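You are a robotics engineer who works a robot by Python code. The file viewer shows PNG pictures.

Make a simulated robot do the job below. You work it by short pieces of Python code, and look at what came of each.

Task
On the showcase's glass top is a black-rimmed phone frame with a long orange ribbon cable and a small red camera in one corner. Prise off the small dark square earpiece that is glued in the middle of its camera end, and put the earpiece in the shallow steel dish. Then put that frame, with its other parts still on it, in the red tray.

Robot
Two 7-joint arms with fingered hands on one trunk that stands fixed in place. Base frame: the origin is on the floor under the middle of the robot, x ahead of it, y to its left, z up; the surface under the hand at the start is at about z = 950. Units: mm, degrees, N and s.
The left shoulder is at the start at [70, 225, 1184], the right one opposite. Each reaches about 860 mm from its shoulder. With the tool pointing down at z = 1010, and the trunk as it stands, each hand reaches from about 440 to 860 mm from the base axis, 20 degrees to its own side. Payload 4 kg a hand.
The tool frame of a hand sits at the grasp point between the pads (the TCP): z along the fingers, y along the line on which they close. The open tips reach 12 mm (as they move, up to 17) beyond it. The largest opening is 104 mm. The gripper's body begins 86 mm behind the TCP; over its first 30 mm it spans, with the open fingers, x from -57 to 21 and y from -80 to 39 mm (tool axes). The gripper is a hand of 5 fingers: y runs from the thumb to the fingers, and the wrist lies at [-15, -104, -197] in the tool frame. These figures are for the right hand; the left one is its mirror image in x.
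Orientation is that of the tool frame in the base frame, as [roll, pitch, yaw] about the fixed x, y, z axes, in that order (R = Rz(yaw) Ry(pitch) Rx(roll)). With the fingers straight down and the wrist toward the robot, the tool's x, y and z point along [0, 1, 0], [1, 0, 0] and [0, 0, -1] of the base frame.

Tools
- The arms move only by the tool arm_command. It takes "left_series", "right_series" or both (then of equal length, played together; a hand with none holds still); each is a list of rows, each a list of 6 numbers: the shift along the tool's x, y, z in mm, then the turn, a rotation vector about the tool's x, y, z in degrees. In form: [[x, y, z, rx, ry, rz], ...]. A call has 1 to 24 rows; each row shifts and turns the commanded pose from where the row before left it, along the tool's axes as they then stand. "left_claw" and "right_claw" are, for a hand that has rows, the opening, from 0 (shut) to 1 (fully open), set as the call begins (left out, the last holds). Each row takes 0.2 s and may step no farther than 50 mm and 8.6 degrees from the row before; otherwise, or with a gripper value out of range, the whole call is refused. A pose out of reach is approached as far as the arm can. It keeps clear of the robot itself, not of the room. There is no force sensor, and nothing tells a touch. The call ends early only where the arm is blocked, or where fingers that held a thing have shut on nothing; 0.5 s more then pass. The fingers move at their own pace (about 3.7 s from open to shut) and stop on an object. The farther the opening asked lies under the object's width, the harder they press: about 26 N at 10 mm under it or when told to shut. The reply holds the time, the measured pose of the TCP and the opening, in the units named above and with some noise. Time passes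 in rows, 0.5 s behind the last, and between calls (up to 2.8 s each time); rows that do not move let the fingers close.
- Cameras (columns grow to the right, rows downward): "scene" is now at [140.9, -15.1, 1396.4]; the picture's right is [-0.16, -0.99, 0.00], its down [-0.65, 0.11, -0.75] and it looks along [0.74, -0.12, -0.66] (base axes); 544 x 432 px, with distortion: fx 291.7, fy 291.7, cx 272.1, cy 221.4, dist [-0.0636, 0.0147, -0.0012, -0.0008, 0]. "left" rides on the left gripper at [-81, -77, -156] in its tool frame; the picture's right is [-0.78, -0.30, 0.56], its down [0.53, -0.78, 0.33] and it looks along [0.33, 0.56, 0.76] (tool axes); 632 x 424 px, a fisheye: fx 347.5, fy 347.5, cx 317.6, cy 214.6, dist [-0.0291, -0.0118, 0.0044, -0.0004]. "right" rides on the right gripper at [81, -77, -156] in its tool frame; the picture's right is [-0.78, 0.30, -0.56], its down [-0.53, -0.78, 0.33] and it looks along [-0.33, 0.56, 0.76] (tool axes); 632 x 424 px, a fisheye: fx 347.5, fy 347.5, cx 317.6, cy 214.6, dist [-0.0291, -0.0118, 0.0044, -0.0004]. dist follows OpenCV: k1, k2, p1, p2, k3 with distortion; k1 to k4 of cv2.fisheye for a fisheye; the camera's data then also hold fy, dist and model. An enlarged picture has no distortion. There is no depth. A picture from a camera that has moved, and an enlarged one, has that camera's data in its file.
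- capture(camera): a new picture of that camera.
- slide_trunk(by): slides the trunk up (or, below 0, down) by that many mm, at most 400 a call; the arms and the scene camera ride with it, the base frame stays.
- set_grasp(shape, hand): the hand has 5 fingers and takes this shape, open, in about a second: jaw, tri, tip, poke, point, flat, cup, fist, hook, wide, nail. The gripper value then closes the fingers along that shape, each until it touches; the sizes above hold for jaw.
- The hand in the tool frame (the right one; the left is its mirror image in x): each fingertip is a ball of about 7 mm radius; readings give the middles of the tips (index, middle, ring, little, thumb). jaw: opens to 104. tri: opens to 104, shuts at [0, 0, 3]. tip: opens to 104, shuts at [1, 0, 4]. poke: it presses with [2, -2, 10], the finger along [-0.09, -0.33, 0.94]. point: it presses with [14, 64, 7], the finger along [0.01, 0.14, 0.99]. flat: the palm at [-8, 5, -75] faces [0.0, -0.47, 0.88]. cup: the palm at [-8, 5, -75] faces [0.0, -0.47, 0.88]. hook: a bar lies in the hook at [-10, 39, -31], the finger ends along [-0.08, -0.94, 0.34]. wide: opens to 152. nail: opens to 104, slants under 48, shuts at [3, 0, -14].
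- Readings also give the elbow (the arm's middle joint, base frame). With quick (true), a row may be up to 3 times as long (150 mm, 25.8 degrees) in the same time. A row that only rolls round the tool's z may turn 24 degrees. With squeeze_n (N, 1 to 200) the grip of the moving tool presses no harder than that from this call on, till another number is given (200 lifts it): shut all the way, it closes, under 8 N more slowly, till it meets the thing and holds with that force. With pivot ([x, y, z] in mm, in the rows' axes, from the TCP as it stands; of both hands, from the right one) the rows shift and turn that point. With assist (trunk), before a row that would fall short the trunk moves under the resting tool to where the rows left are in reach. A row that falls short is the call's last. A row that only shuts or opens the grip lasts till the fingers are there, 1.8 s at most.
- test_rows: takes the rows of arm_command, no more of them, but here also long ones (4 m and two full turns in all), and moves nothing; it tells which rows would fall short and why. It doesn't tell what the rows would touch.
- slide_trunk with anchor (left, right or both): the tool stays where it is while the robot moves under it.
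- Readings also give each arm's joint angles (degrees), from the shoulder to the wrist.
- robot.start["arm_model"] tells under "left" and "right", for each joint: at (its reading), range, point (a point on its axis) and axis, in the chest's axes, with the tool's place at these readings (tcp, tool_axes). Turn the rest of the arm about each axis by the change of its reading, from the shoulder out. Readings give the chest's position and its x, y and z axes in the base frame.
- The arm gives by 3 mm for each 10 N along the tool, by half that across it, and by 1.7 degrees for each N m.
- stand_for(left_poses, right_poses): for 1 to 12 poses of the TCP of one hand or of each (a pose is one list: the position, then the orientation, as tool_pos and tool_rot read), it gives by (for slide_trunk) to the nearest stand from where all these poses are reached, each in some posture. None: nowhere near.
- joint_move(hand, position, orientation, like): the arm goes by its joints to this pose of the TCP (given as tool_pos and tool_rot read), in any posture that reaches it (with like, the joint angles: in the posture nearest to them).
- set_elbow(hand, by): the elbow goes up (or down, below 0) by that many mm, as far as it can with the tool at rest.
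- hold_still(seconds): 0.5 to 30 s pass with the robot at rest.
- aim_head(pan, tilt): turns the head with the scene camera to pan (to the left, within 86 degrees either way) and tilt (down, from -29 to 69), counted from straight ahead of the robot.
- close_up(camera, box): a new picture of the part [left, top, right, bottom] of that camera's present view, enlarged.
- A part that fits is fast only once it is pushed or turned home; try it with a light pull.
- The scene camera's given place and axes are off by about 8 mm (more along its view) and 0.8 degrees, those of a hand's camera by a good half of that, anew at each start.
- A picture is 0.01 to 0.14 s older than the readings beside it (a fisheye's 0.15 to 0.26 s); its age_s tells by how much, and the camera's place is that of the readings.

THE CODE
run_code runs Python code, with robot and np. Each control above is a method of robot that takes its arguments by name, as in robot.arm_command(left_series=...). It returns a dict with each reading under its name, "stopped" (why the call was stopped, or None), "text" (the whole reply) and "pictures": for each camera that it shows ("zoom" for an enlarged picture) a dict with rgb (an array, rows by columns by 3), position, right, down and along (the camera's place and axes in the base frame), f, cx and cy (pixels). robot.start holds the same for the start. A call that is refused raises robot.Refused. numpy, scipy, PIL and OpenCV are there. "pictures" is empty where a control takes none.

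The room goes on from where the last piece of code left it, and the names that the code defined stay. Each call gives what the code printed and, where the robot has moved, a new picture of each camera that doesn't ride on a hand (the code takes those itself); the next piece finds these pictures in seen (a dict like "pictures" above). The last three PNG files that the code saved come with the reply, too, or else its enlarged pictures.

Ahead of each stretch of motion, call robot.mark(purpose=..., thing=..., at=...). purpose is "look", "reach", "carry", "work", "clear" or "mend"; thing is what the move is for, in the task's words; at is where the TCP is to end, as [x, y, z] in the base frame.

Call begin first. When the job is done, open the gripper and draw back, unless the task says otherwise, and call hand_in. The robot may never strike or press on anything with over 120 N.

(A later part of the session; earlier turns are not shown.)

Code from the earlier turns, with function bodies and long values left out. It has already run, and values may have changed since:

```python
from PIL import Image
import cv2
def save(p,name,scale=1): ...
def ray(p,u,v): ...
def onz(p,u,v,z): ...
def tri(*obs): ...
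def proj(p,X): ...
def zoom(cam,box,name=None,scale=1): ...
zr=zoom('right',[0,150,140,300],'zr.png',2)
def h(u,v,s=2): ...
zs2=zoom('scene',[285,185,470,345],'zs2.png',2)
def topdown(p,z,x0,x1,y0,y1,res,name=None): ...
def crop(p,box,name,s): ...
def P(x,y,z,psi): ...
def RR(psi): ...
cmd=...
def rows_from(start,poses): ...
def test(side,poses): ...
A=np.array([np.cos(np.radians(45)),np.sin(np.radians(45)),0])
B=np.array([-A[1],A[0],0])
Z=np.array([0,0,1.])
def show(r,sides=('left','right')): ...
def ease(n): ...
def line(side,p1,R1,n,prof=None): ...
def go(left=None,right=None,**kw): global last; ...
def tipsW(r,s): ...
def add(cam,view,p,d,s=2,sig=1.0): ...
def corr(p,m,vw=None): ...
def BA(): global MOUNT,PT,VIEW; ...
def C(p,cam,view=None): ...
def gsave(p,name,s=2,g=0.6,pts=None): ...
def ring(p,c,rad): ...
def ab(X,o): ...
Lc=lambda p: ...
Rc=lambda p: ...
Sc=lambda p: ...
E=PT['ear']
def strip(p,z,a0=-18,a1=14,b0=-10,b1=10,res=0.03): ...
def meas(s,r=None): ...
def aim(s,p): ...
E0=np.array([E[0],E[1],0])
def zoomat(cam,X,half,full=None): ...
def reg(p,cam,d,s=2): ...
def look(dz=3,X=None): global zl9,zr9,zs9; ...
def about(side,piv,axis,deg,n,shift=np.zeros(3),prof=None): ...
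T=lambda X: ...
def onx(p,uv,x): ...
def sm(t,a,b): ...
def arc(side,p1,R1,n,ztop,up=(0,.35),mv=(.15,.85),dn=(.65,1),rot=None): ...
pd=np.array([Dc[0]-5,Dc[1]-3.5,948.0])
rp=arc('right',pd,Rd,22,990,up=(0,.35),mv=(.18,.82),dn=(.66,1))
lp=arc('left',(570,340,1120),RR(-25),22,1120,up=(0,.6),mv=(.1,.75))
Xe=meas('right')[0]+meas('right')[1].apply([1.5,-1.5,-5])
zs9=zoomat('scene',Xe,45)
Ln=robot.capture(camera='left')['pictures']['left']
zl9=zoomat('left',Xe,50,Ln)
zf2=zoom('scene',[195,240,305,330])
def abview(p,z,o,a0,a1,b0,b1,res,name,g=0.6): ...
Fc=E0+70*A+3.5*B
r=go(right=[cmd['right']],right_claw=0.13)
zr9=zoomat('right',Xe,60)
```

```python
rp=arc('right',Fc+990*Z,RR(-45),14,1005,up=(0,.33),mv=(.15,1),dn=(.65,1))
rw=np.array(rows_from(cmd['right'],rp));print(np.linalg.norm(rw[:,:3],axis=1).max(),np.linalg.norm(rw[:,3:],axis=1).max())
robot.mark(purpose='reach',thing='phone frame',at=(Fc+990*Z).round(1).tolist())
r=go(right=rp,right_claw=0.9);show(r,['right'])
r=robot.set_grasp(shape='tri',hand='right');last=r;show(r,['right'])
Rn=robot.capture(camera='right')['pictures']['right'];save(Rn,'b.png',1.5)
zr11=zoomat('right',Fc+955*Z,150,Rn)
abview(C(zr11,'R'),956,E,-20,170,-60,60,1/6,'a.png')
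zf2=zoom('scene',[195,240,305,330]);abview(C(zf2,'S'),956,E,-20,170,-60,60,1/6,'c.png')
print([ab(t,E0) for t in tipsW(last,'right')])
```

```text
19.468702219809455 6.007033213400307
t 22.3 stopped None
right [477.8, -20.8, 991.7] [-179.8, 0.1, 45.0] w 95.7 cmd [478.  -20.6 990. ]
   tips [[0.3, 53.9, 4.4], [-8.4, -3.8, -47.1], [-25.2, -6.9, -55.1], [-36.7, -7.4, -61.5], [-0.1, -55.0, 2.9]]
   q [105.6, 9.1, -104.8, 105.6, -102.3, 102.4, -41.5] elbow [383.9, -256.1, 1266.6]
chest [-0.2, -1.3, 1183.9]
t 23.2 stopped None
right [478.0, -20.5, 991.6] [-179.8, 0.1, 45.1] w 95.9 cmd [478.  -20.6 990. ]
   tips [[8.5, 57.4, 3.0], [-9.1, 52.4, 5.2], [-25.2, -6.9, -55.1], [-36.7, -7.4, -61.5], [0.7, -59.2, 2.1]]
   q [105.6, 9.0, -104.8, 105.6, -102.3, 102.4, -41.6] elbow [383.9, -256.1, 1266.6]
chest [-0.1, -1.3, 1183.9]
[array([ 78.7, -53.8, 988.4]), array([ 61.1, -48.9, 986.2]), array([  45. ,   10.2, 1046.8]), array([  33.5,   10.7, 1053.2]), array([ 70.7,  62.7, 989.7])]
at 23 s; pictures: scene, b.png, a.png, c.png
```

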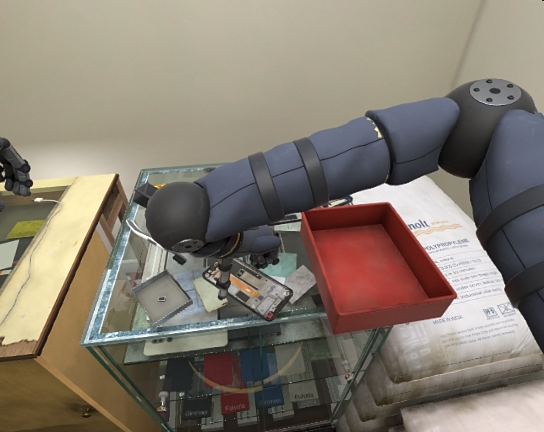

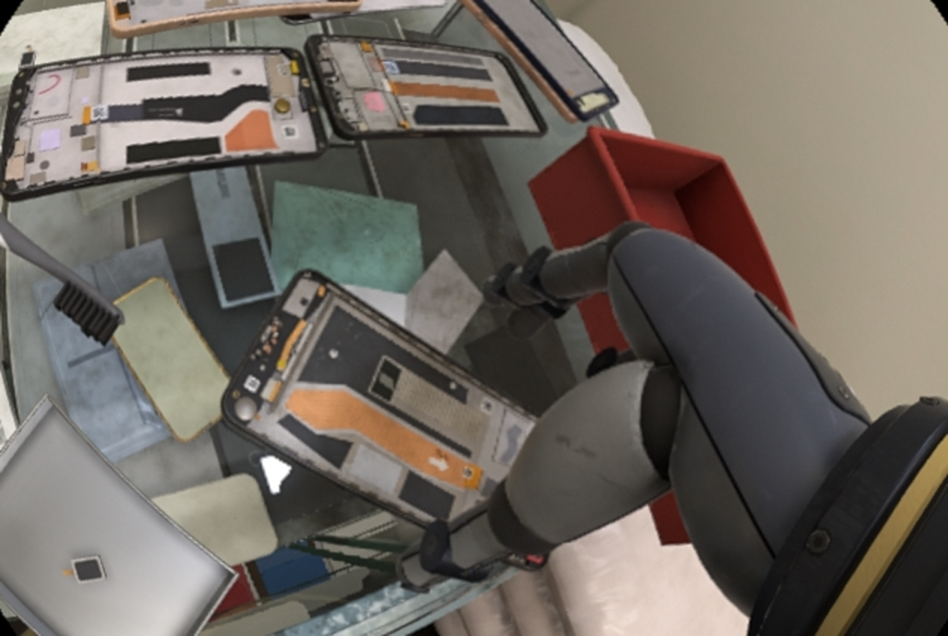

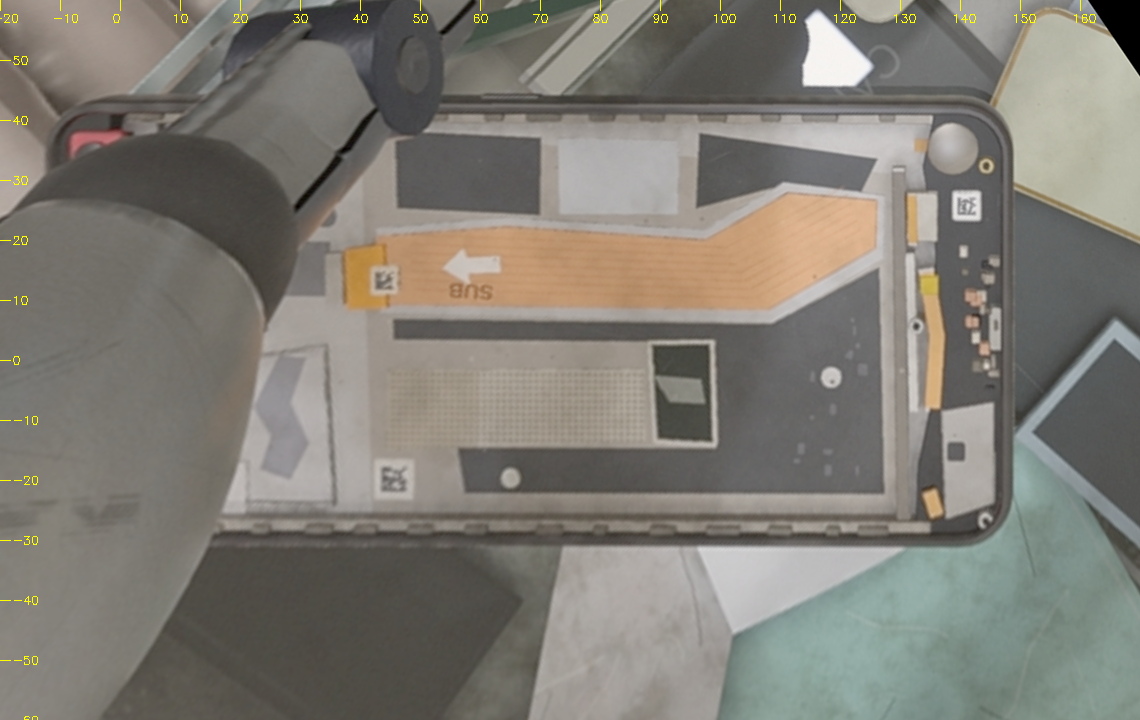

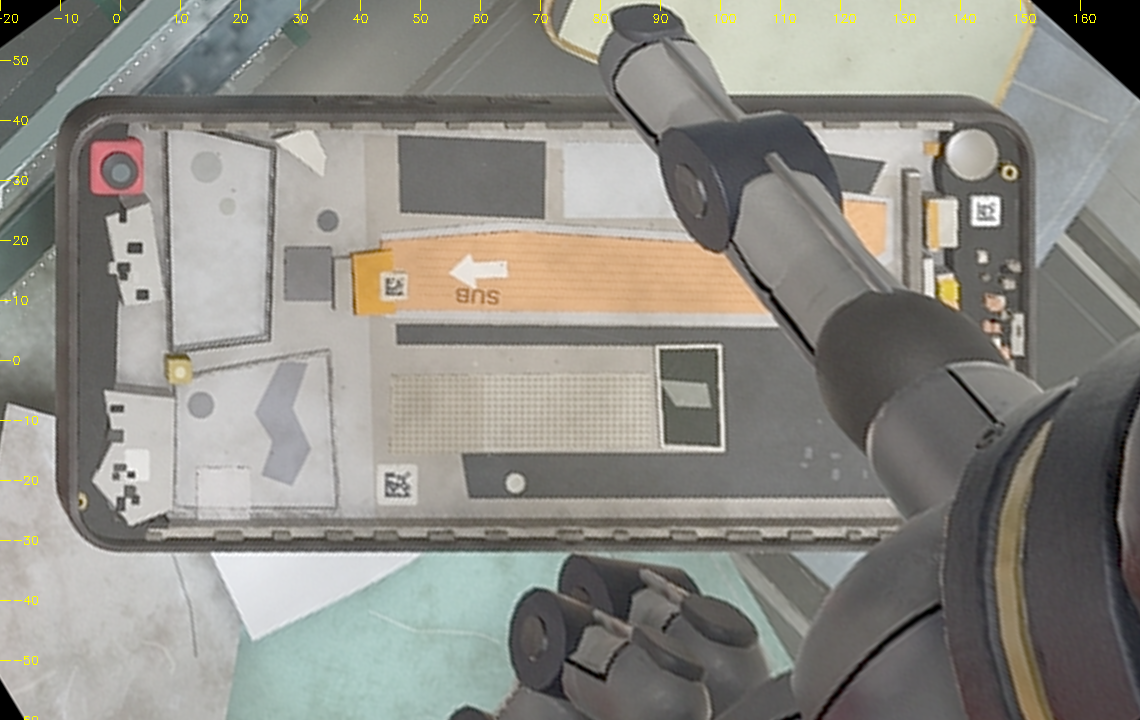

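```python
Fc=E0+69.5*A+5.6*B
robot.mark(purpose='reach',thing='phone frame',at=(Fc+961.5*Z).round(1).tolist())
r=go(right=line('right',Fc+960*Z,RR(-45),7),right_claw=0.83);show(r,['right'])
print([ab(t,E0) for t in tipsW(last,'right')])
tw=tipsW(last,'right')
zr9=zoomat('right',(tw[0]+tw[1])/2,45);gsave(zr9,'a.png')
zr9=zoomat('right',tw[4],45);gsave(zr9,'b.png')
zs9=zoomat('scene',Fc+960*Z,45);gsave(zs9,'c.png')
```

```text
t 25.1 stopped None
right [476.7, -19.2, 962.8] [-179.8, 0.1, 45.1] w 89.1 cmd [476.1 -19.5 960. ]
   tips [[8.1, 50.5, 4.6], [-9.1, 49.6, 4.5], [-25.2, -6.9, -55.1], [-36.4, -8.2, -62.2], [-0.9, -52.6, 3.1]]
   q [102.9, 8.1, -107.2, 105.2, -105.0, 100.7, -39.8] elbow [391.8, -251.6, 1251.0]
chest [-0.1, -1.3, 1183.9]
[array([ 78.3, -45.1, 958. ]), array([ 61.1, -44.2, 958.1]), array([  45.,   12., 1018.]), array([  33.8,   13.3, 1025.1]), array([ 69.1,  58. , 959.9])]
at 25 s; pictures: scene, a.png, b.png, c.png
```

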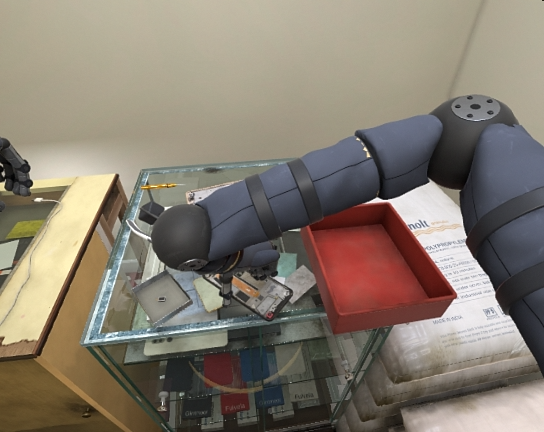

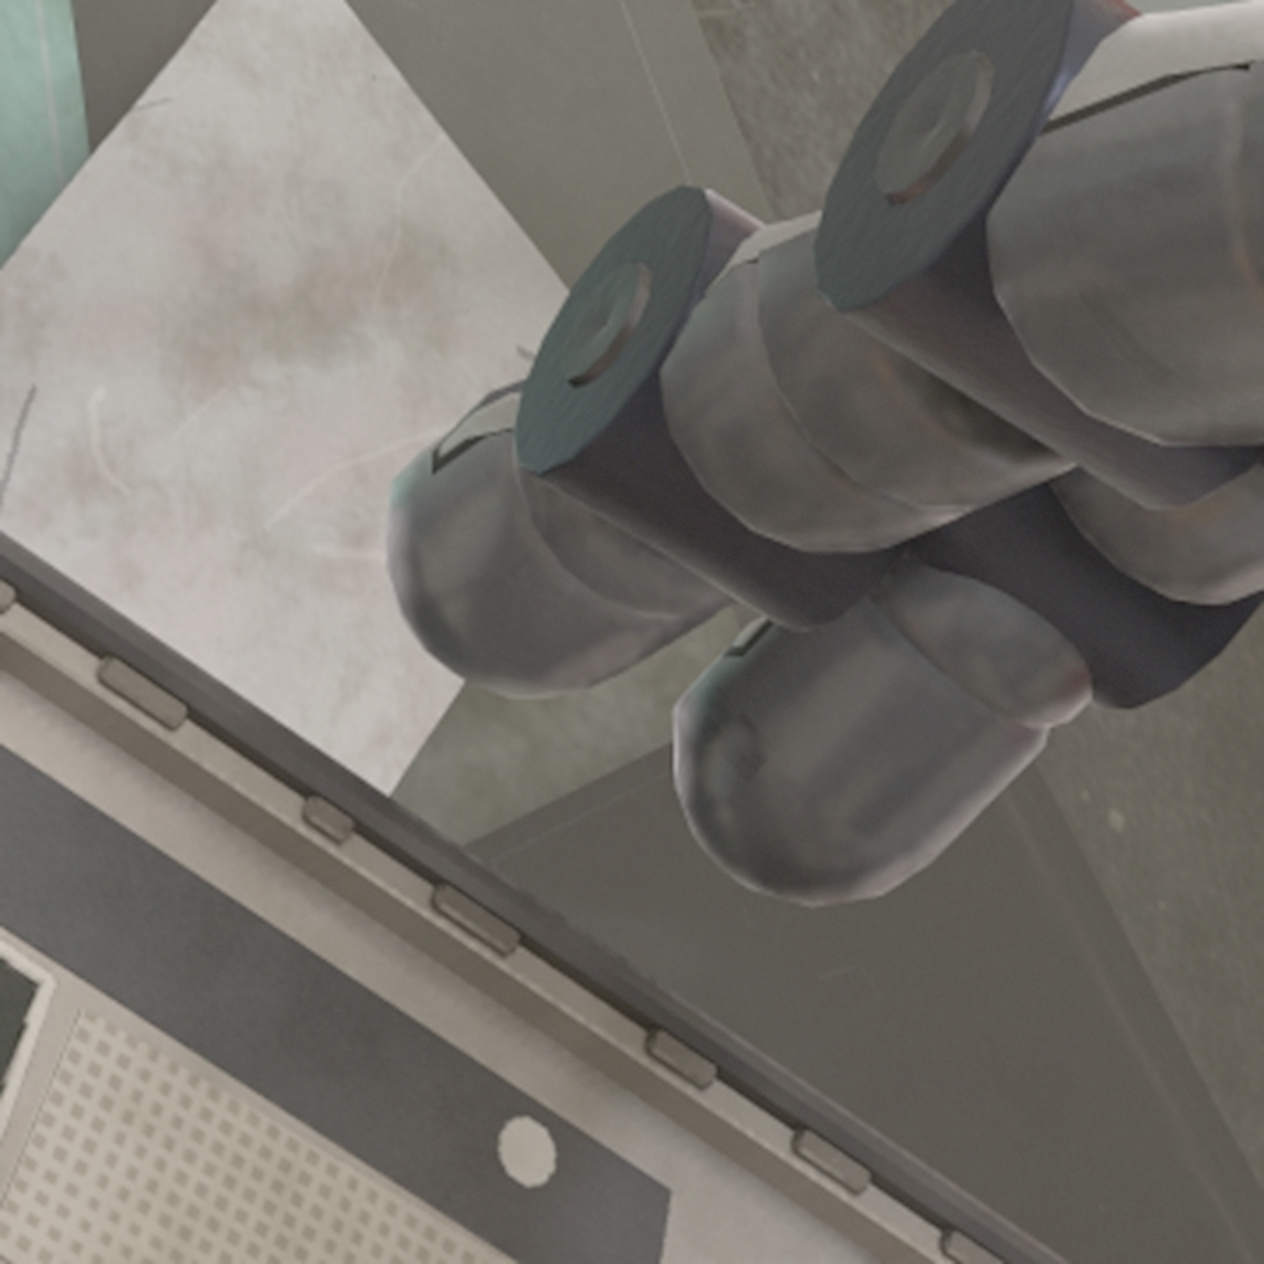

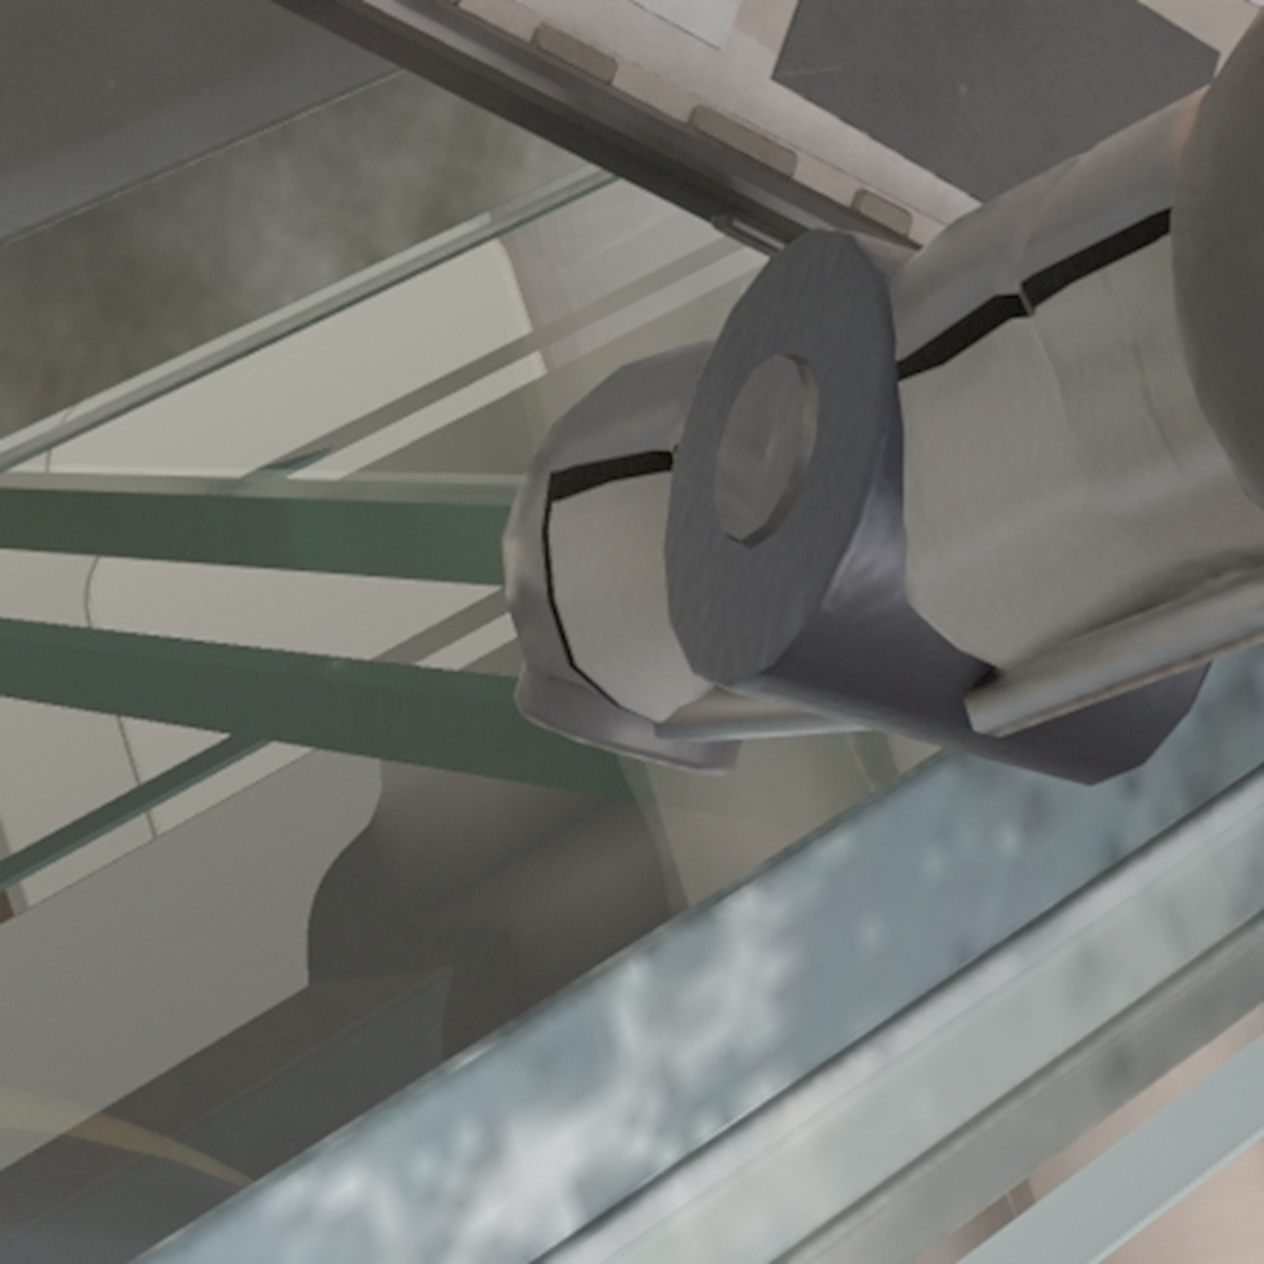

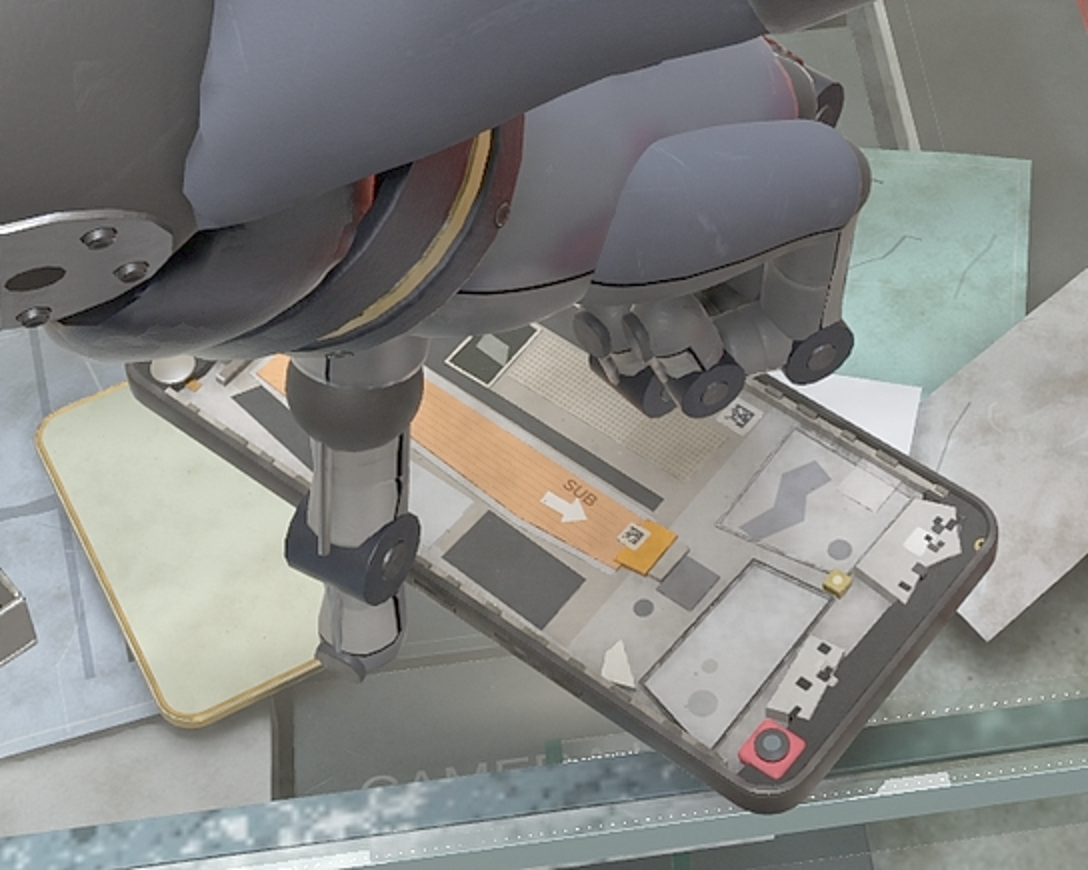

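```python
p0,Rr=cmd['right']
robot.mark(purpose='reach',thing='phone frame',at=(Fc+961.5*Z).round(1).tolist())
r=go(right=[(p0-0.8*Z,Rr)]*3,right_claw=0,squeeze_n=12);show(r,['right'])
print([ab(t,E0) for t in tipsW(last,'right')])
tw=tipsW(last,'right')
zr9=zoomat('right',(tw[0]+tw[1])/2,45);gsave(zr9,'a.png')
zr9=zoomat('right',tw[4],45);gsave(zr9,'b.png')
zs9=zoomat('scene',Fc+960*Z,45);gsave(zs9,'c.png')
```

```text
t 27.6 stopped None
right [476.8, -19.3, 961.7] [179.8, 0.1, 45.1] w 71.4 cmd [476.1 -19.5 959.2]
   tips [[7.7, 39.9, 4.2], [-8.9, 38.6, 3.4], [-25.6, -7.2, -62.3], [-36.0, -7.5, -69.5], [-0.2, -44.2, 3.4]]
   q [102.9, 7.9, -107.3, 105.3, -105.1, 100.8, -39.6] elbow [392.7, -253.1, 1252.1]
chest [-0.3, -1.4, 1183.9]
[array([ 77.8, -34.7, 957.6]), array([ 61.2, -33.4, 958.5]), array([  44.6,   12.6, 1024. ]), array([  34.2,   12.9, 1031.2]), array([ 69.8,  49.4, 958.1])]
at 28 s; pictures: scene, a.png, b.png, c.png
```

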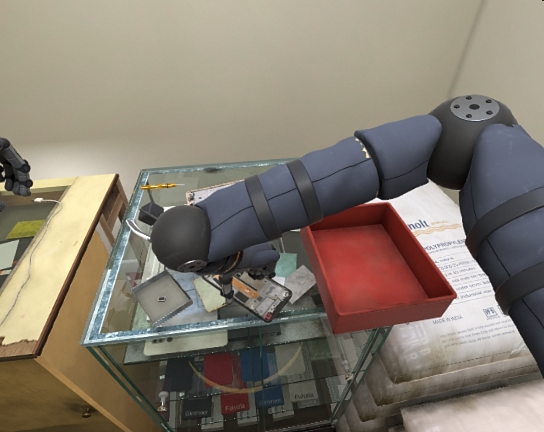

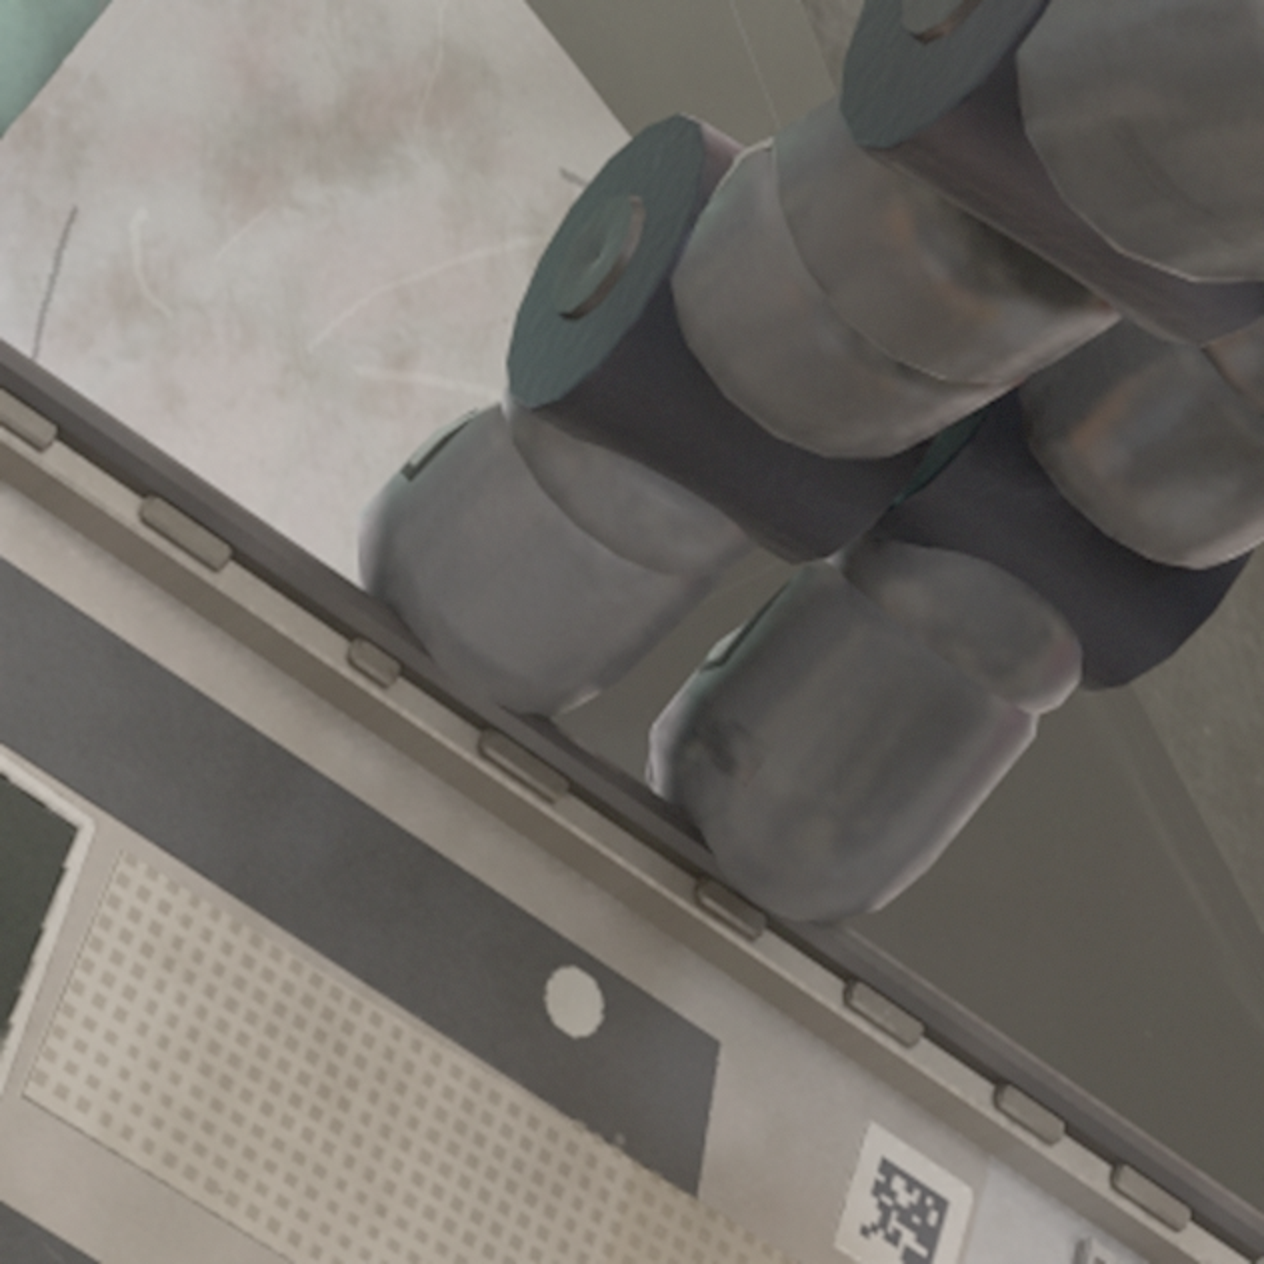

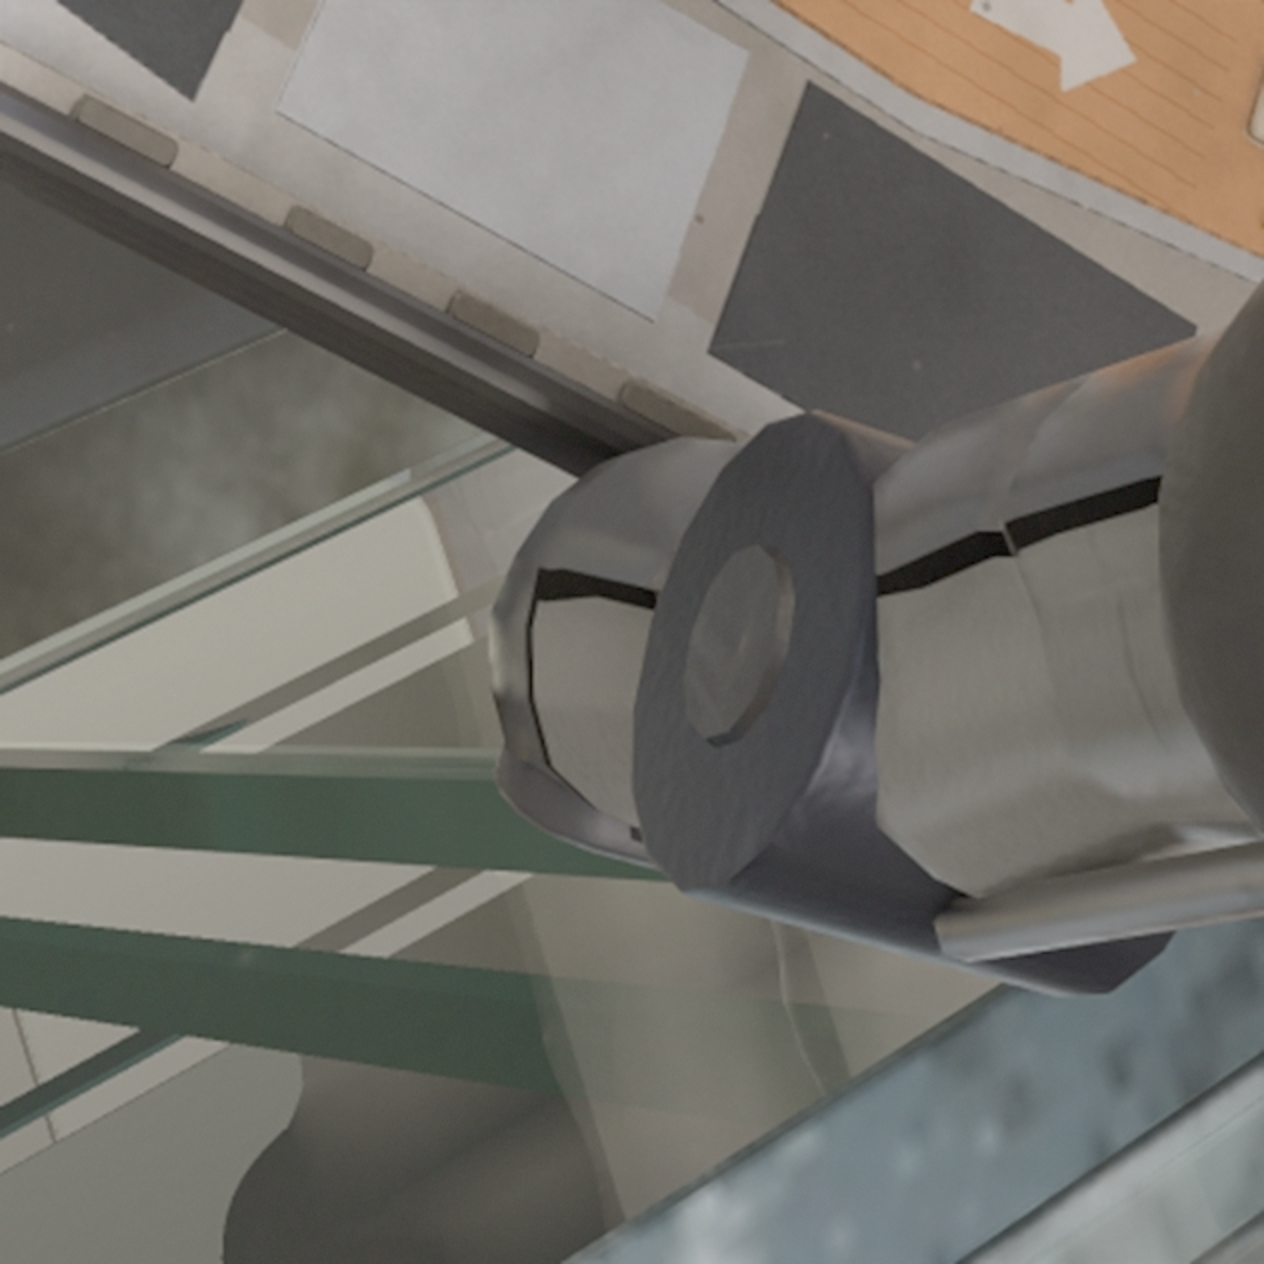

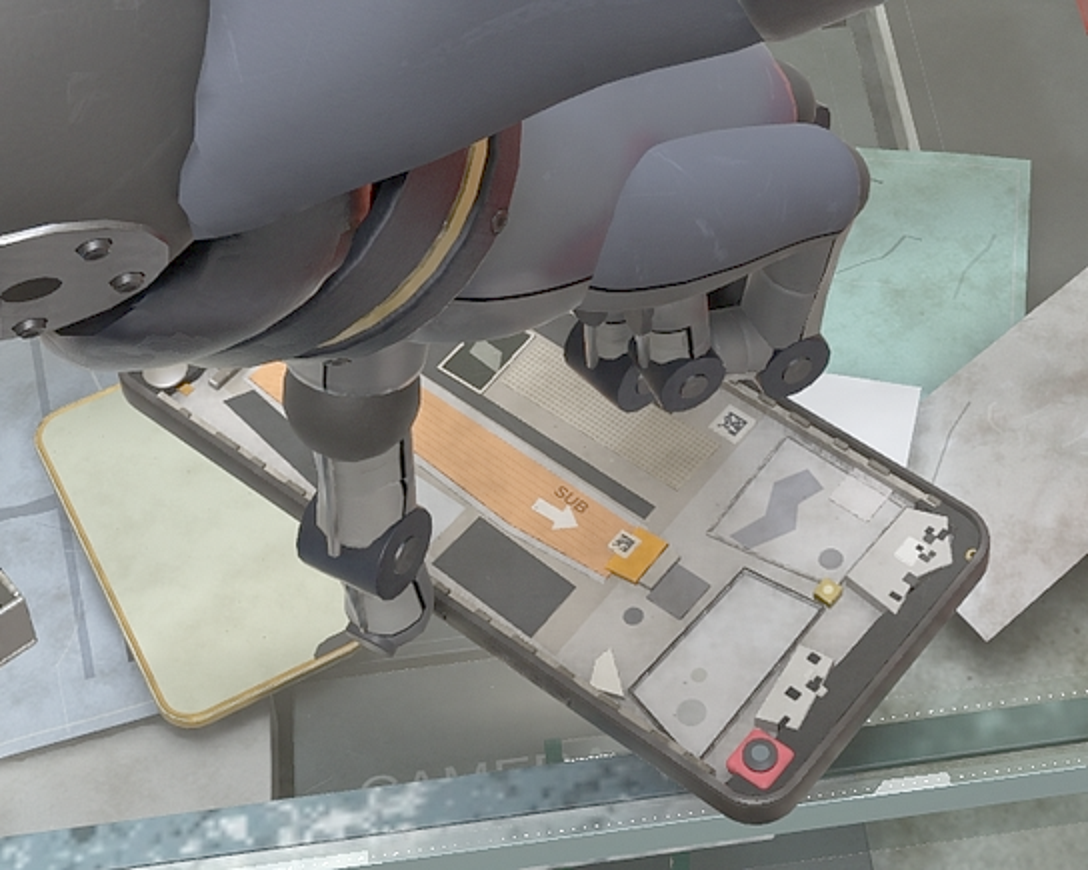

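```python
p0,Rr=cmd['right']
Rb=zoom('right',[150,170,400,420])
robot.mark(purpose='carry',thing='phone frame',at=[488,-236,965])
r=go(right=[(p0+d*Z,Rr) for d in (2,6,12,20)]);show(r,['right'])
Ra=zoom('right',[150,170,400,420])
Image.fromarray(np.hstack([Rb['rgb'],Ra['rgb']]).astype(np.uint8)).save('a.png')
zs9=zoomat('scene',Fc+975*Z,55);gsave(zs9,'c.png')
print('tray floor FR',onz(Sc(zs2),*h(549,209),953),'FL',tri((Sc(zs2),*h(128,143)),(C(zr,'R','R0'),*h(1086,420))), 'floor FL',[onz(C(zr,'R','R0'),*h(1083,507),z) for z in (950,953,956)])
pt_=np.array([488,-236,963.5])
rp=arc('right',pt_,RR(-78),24,1045,up=(0,.3),mv=(.14,.74),dn=(.62,1))
for p_,R_ in rp:
    cs=p_+R_.apply([[sx*81,sy*38-2,11] for sx in(-1,1) for sy in(-1,1)]);print(p_,cs.min(0),cs.max(0))
print(robot.test_rows(right_series=rows_from(cmd['right'],rp))['text'])
```

```text
time_s: 28.7
left_tool_pos: [567.4, 340.9, 1119.8]
left_tool_rot: [180.0, 0.0, 65.1]
left_gripper_width: 27.1
left_shape: jaw
left_fingertips: [[-6.8, 19.8, 4.8], [10.9, 19.5, 4.1], [27.1, 20.2, 0.4], [42.7, 22.4, -12.5], [0.1, -20.3, 4.3]]
left_joint angles: [78.1, 62.5, -49.5, 94.3, 83.9, -83.2, 3.3]
left_elbow: [234.6, 513.5, 1162.4]
right_tool_pos: [475.6, -18.1, 980.8]
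right_tool_rot: [-179.8, 0.1, 45.1]
right_gripper_width: 39.4
right_shape: tri
right_fingertips: [[7.4, 24.6, 3.6], [-8.7, 23.1, 2.1], [-25.1, -4.9, -65.2], [-37.2, -6.2, -70.1], [0.8, -23.5, 1.7]]
right_joint angles: [104.6, 8.6, -105.6, 105.6, -103.2, 101.9, -40.6]
right_elbow: [387.8, -253.9, 1262.0]
right joints allow a turn about the tool's z of: [250.0, -110.0]
trunk travel left (down, up): [-679.0, 261.0]
chest position: [-0.4, -1.4, 1183.9]
chest axes: [[1.0, 0.0, 0.0001], [0.0, 1.0, -0.0001], [-0.0001, 0.0001, 1.0]]
head pan, tilt: [-9.4, 41.4]
stopped in row 4 (right hand): the held thing left the tool; the commanded pose is now the measured one
t 28.7 stopped stopped in row 4 (right hand): the held thing left the tool; the commanded pose is now the measured one
right [475.6, -18.1, 980.8] [-179.8, 0.1, 45.1] w 39.4 cmd [476.1 -19.5 979.2]
   tips [[7.4, 24.6, 3.6], [-8.7, 23.1, 2.1], [-25.1, -4.9, -65.2], [-37.2, -6.2, -70.1], [0.8, -23.5, 1.7]]
   q [104.6, 8.6, -105.6, 105.6, -103.2, 101.9, -40.6] elbow [387.8, -253.9, 1262.0]
chest [-0.4, -1.4, 1183.9]
tray floor FR [ 595.4 -333.3  953. ] FL (array([ 600.2, -146.8, 1008.5]), array([0.1, 0.1])) floor FL [array([ 598.6, -148.5,  950. ]), array([ 597.6, -149.1,  953. ]), array([ 596.6, -149.7,  956. ])]
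[476.1 -19.5 982.3] [ 390.6 -102.2  971.3] [558.9  66.1 971.3]
[476.1 -19.5 991. ] [ 390.6 -102.2  980. ] [558.9  66.1 980. ]
[ 476.1  -19.5 1003.6] [ 390.6 -102.2  992.6] [558.9  66.1 992.6]
[ 476.2  -20.5 1017.8] [ 390.5 -103.1 1006.8] [ 559.    65.  1006.8]
[ 476.5  -26.3 1031. ] [ 390.4 -108.4 1020. ] [ 559.8   58.7 1020. ]
[ 477.1  -36.9 1040.6] [ 390.3 -118.1 1029.6] [ 561.2   47.2 1029.6]
[ 477.9  -51.8 1044.9] [ 390.2 -131.5 1033.9] [ 563.1   30.9 1033.9]
[ 478.9  -70.4 1045. ] [ 390.2 -148.  1034. ] [ 565.2   10.5 1034. ]
[ 480.1  -91.6 1045. ] [ 390.6 -166.7 1034. ] [ 567.4  -13.1 1034. ]
[ 481.3 -114.5 1045. ] [ 391.2 -186.7 1034. ] [ 569.4  -38.9 1034. ]
[ 482.6 -138.1 1045. ] [ 392.3 -206.9 1034. ] [ 571.2  -65.8 1034. ]
[ 483.9 -161.2 1045. ] [ 393.7 -226.4 1034. ] [ 572.5  -92.3 1034. ]
[ 485.1 -182.7 1045. ] [ 395.3 -244.4 1034. ] [ 573.5 -117.3 1034. ]
[ 486.1 -201.6 1045. ] [ 396.9 -260.  1034. ] [ 574.1 -139.4 1034. ]
[ 487. -217. 1045.] [ 398.4 -272.6 1034. ] [ 574.5 -157.5 1034. ]
[ 487.6 -228.1 1042. ] [ 399.6 -281.7 1031. ] [ 574.6 -170.7 1031. ]
[ 487.9 -234.5 1034.6] [ 400.3 -286.9 1023.6] [ 574.7 -178.3 1023.6]
[ 488.  -236.  1023.6] [ 400.5 -288.1 1012.6] [ 574.7 -180.  1012.6]
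[ 488.  -236.  1010.4] [ 400.5 -288.1  999.4] [ 574.7 -180.   999.4]
[ 488.  -236.   996.4] [ 400.5 -288.1  985.4] [ 574.7 -180.   985.4]
[ 488.  -236.   983.4] [ 400.5 -288.1  972.4] [ 574.7 -180.   972.4]
[ 488.  -236.   972.8] [ 400.5 -288.1  961.8] [ 574.7 -180.   961.8]
[ 488.  -236.   965.9] [ 400.5 -288.1  954.9] [ 574.7 -180.   954.9]
[ 488.  -236.   963.5] [ 400.5 -288.1  952.5] [ 574.7 -180.   952.5]
every row is in reach
right fingertips at the last pose, as now bent (base frame): [[498.0, -240.0, 960.0], [480.0, -245.0, 960.0], [462.0, -234.0, 1020.0], [451.0, -235.0, 1026.0], [485.0, -225.0, 961.0]]
at 30 s; pictures: scene, a.png, c.png
```

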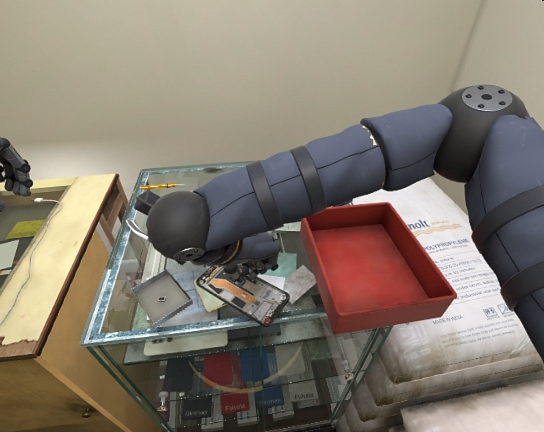

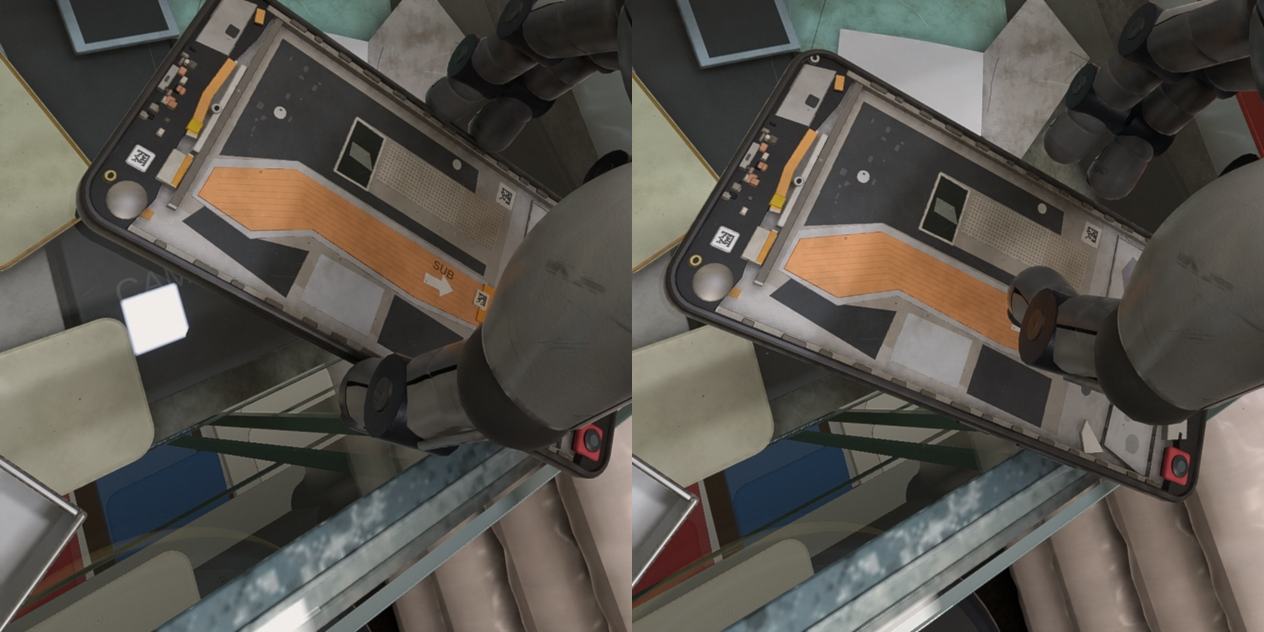

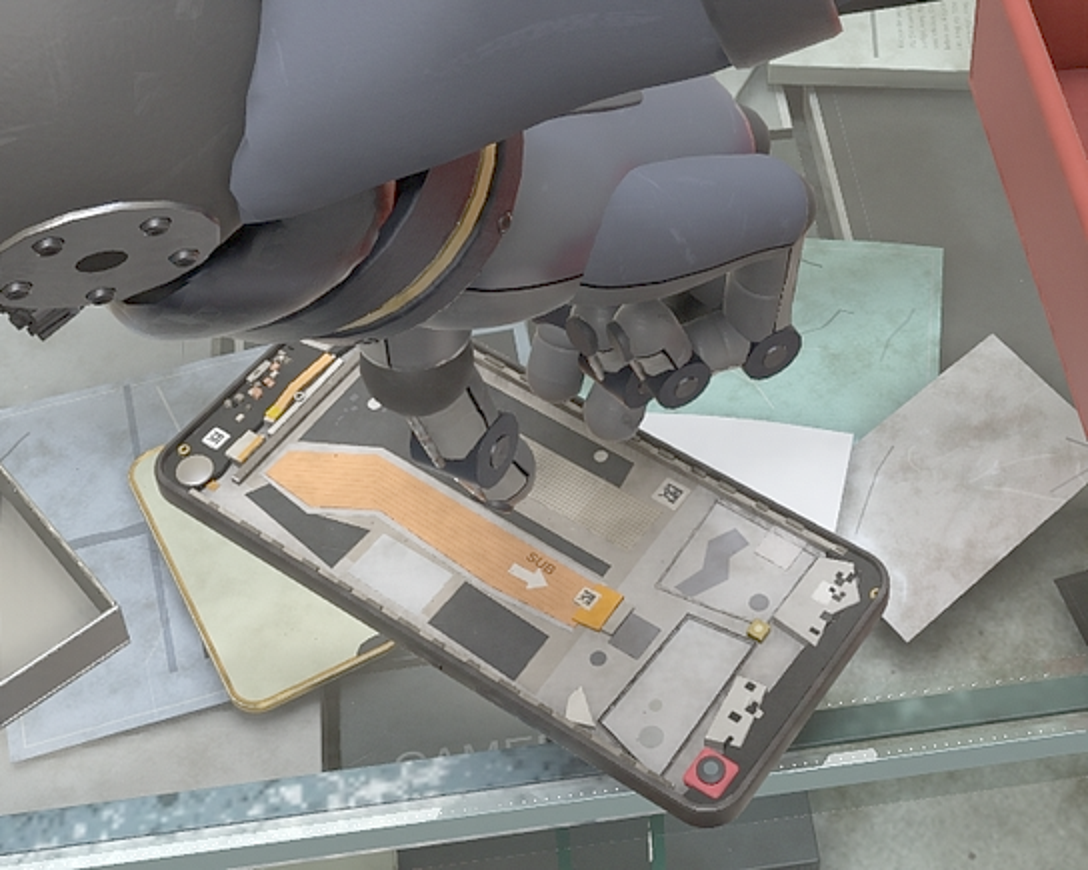

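```python
cmd['right']=meas('right')
Rn=robot.capture(camera='right')['pictures']['right']
Rm3=np.stack([Rn['right'],Rn['down'],Rn['along']],1);print('TCP now',Rn['position']-cmd['right'][1].apply([81,-77,-156]))
zr11=zoomat('right',Fc+955*Z+10*B,150,Rn)
abview(C(zr11,'R'),956,E,-20,170,-40,80,1/6,'a.png')
zf2=zoom('scene',[190,245,300,335]);abview(C(zf2,'S'),956,E,-20,170,-40,80,1/6,'c.png')
zs9=zoom('scene',[252,308,280,330]);gsave(zs9,'b.png',g=0.45)
```

```text
TCP now [473.6 -18.7 978.9]
at 30 s; pictures: a.png, c.png, b.png
```

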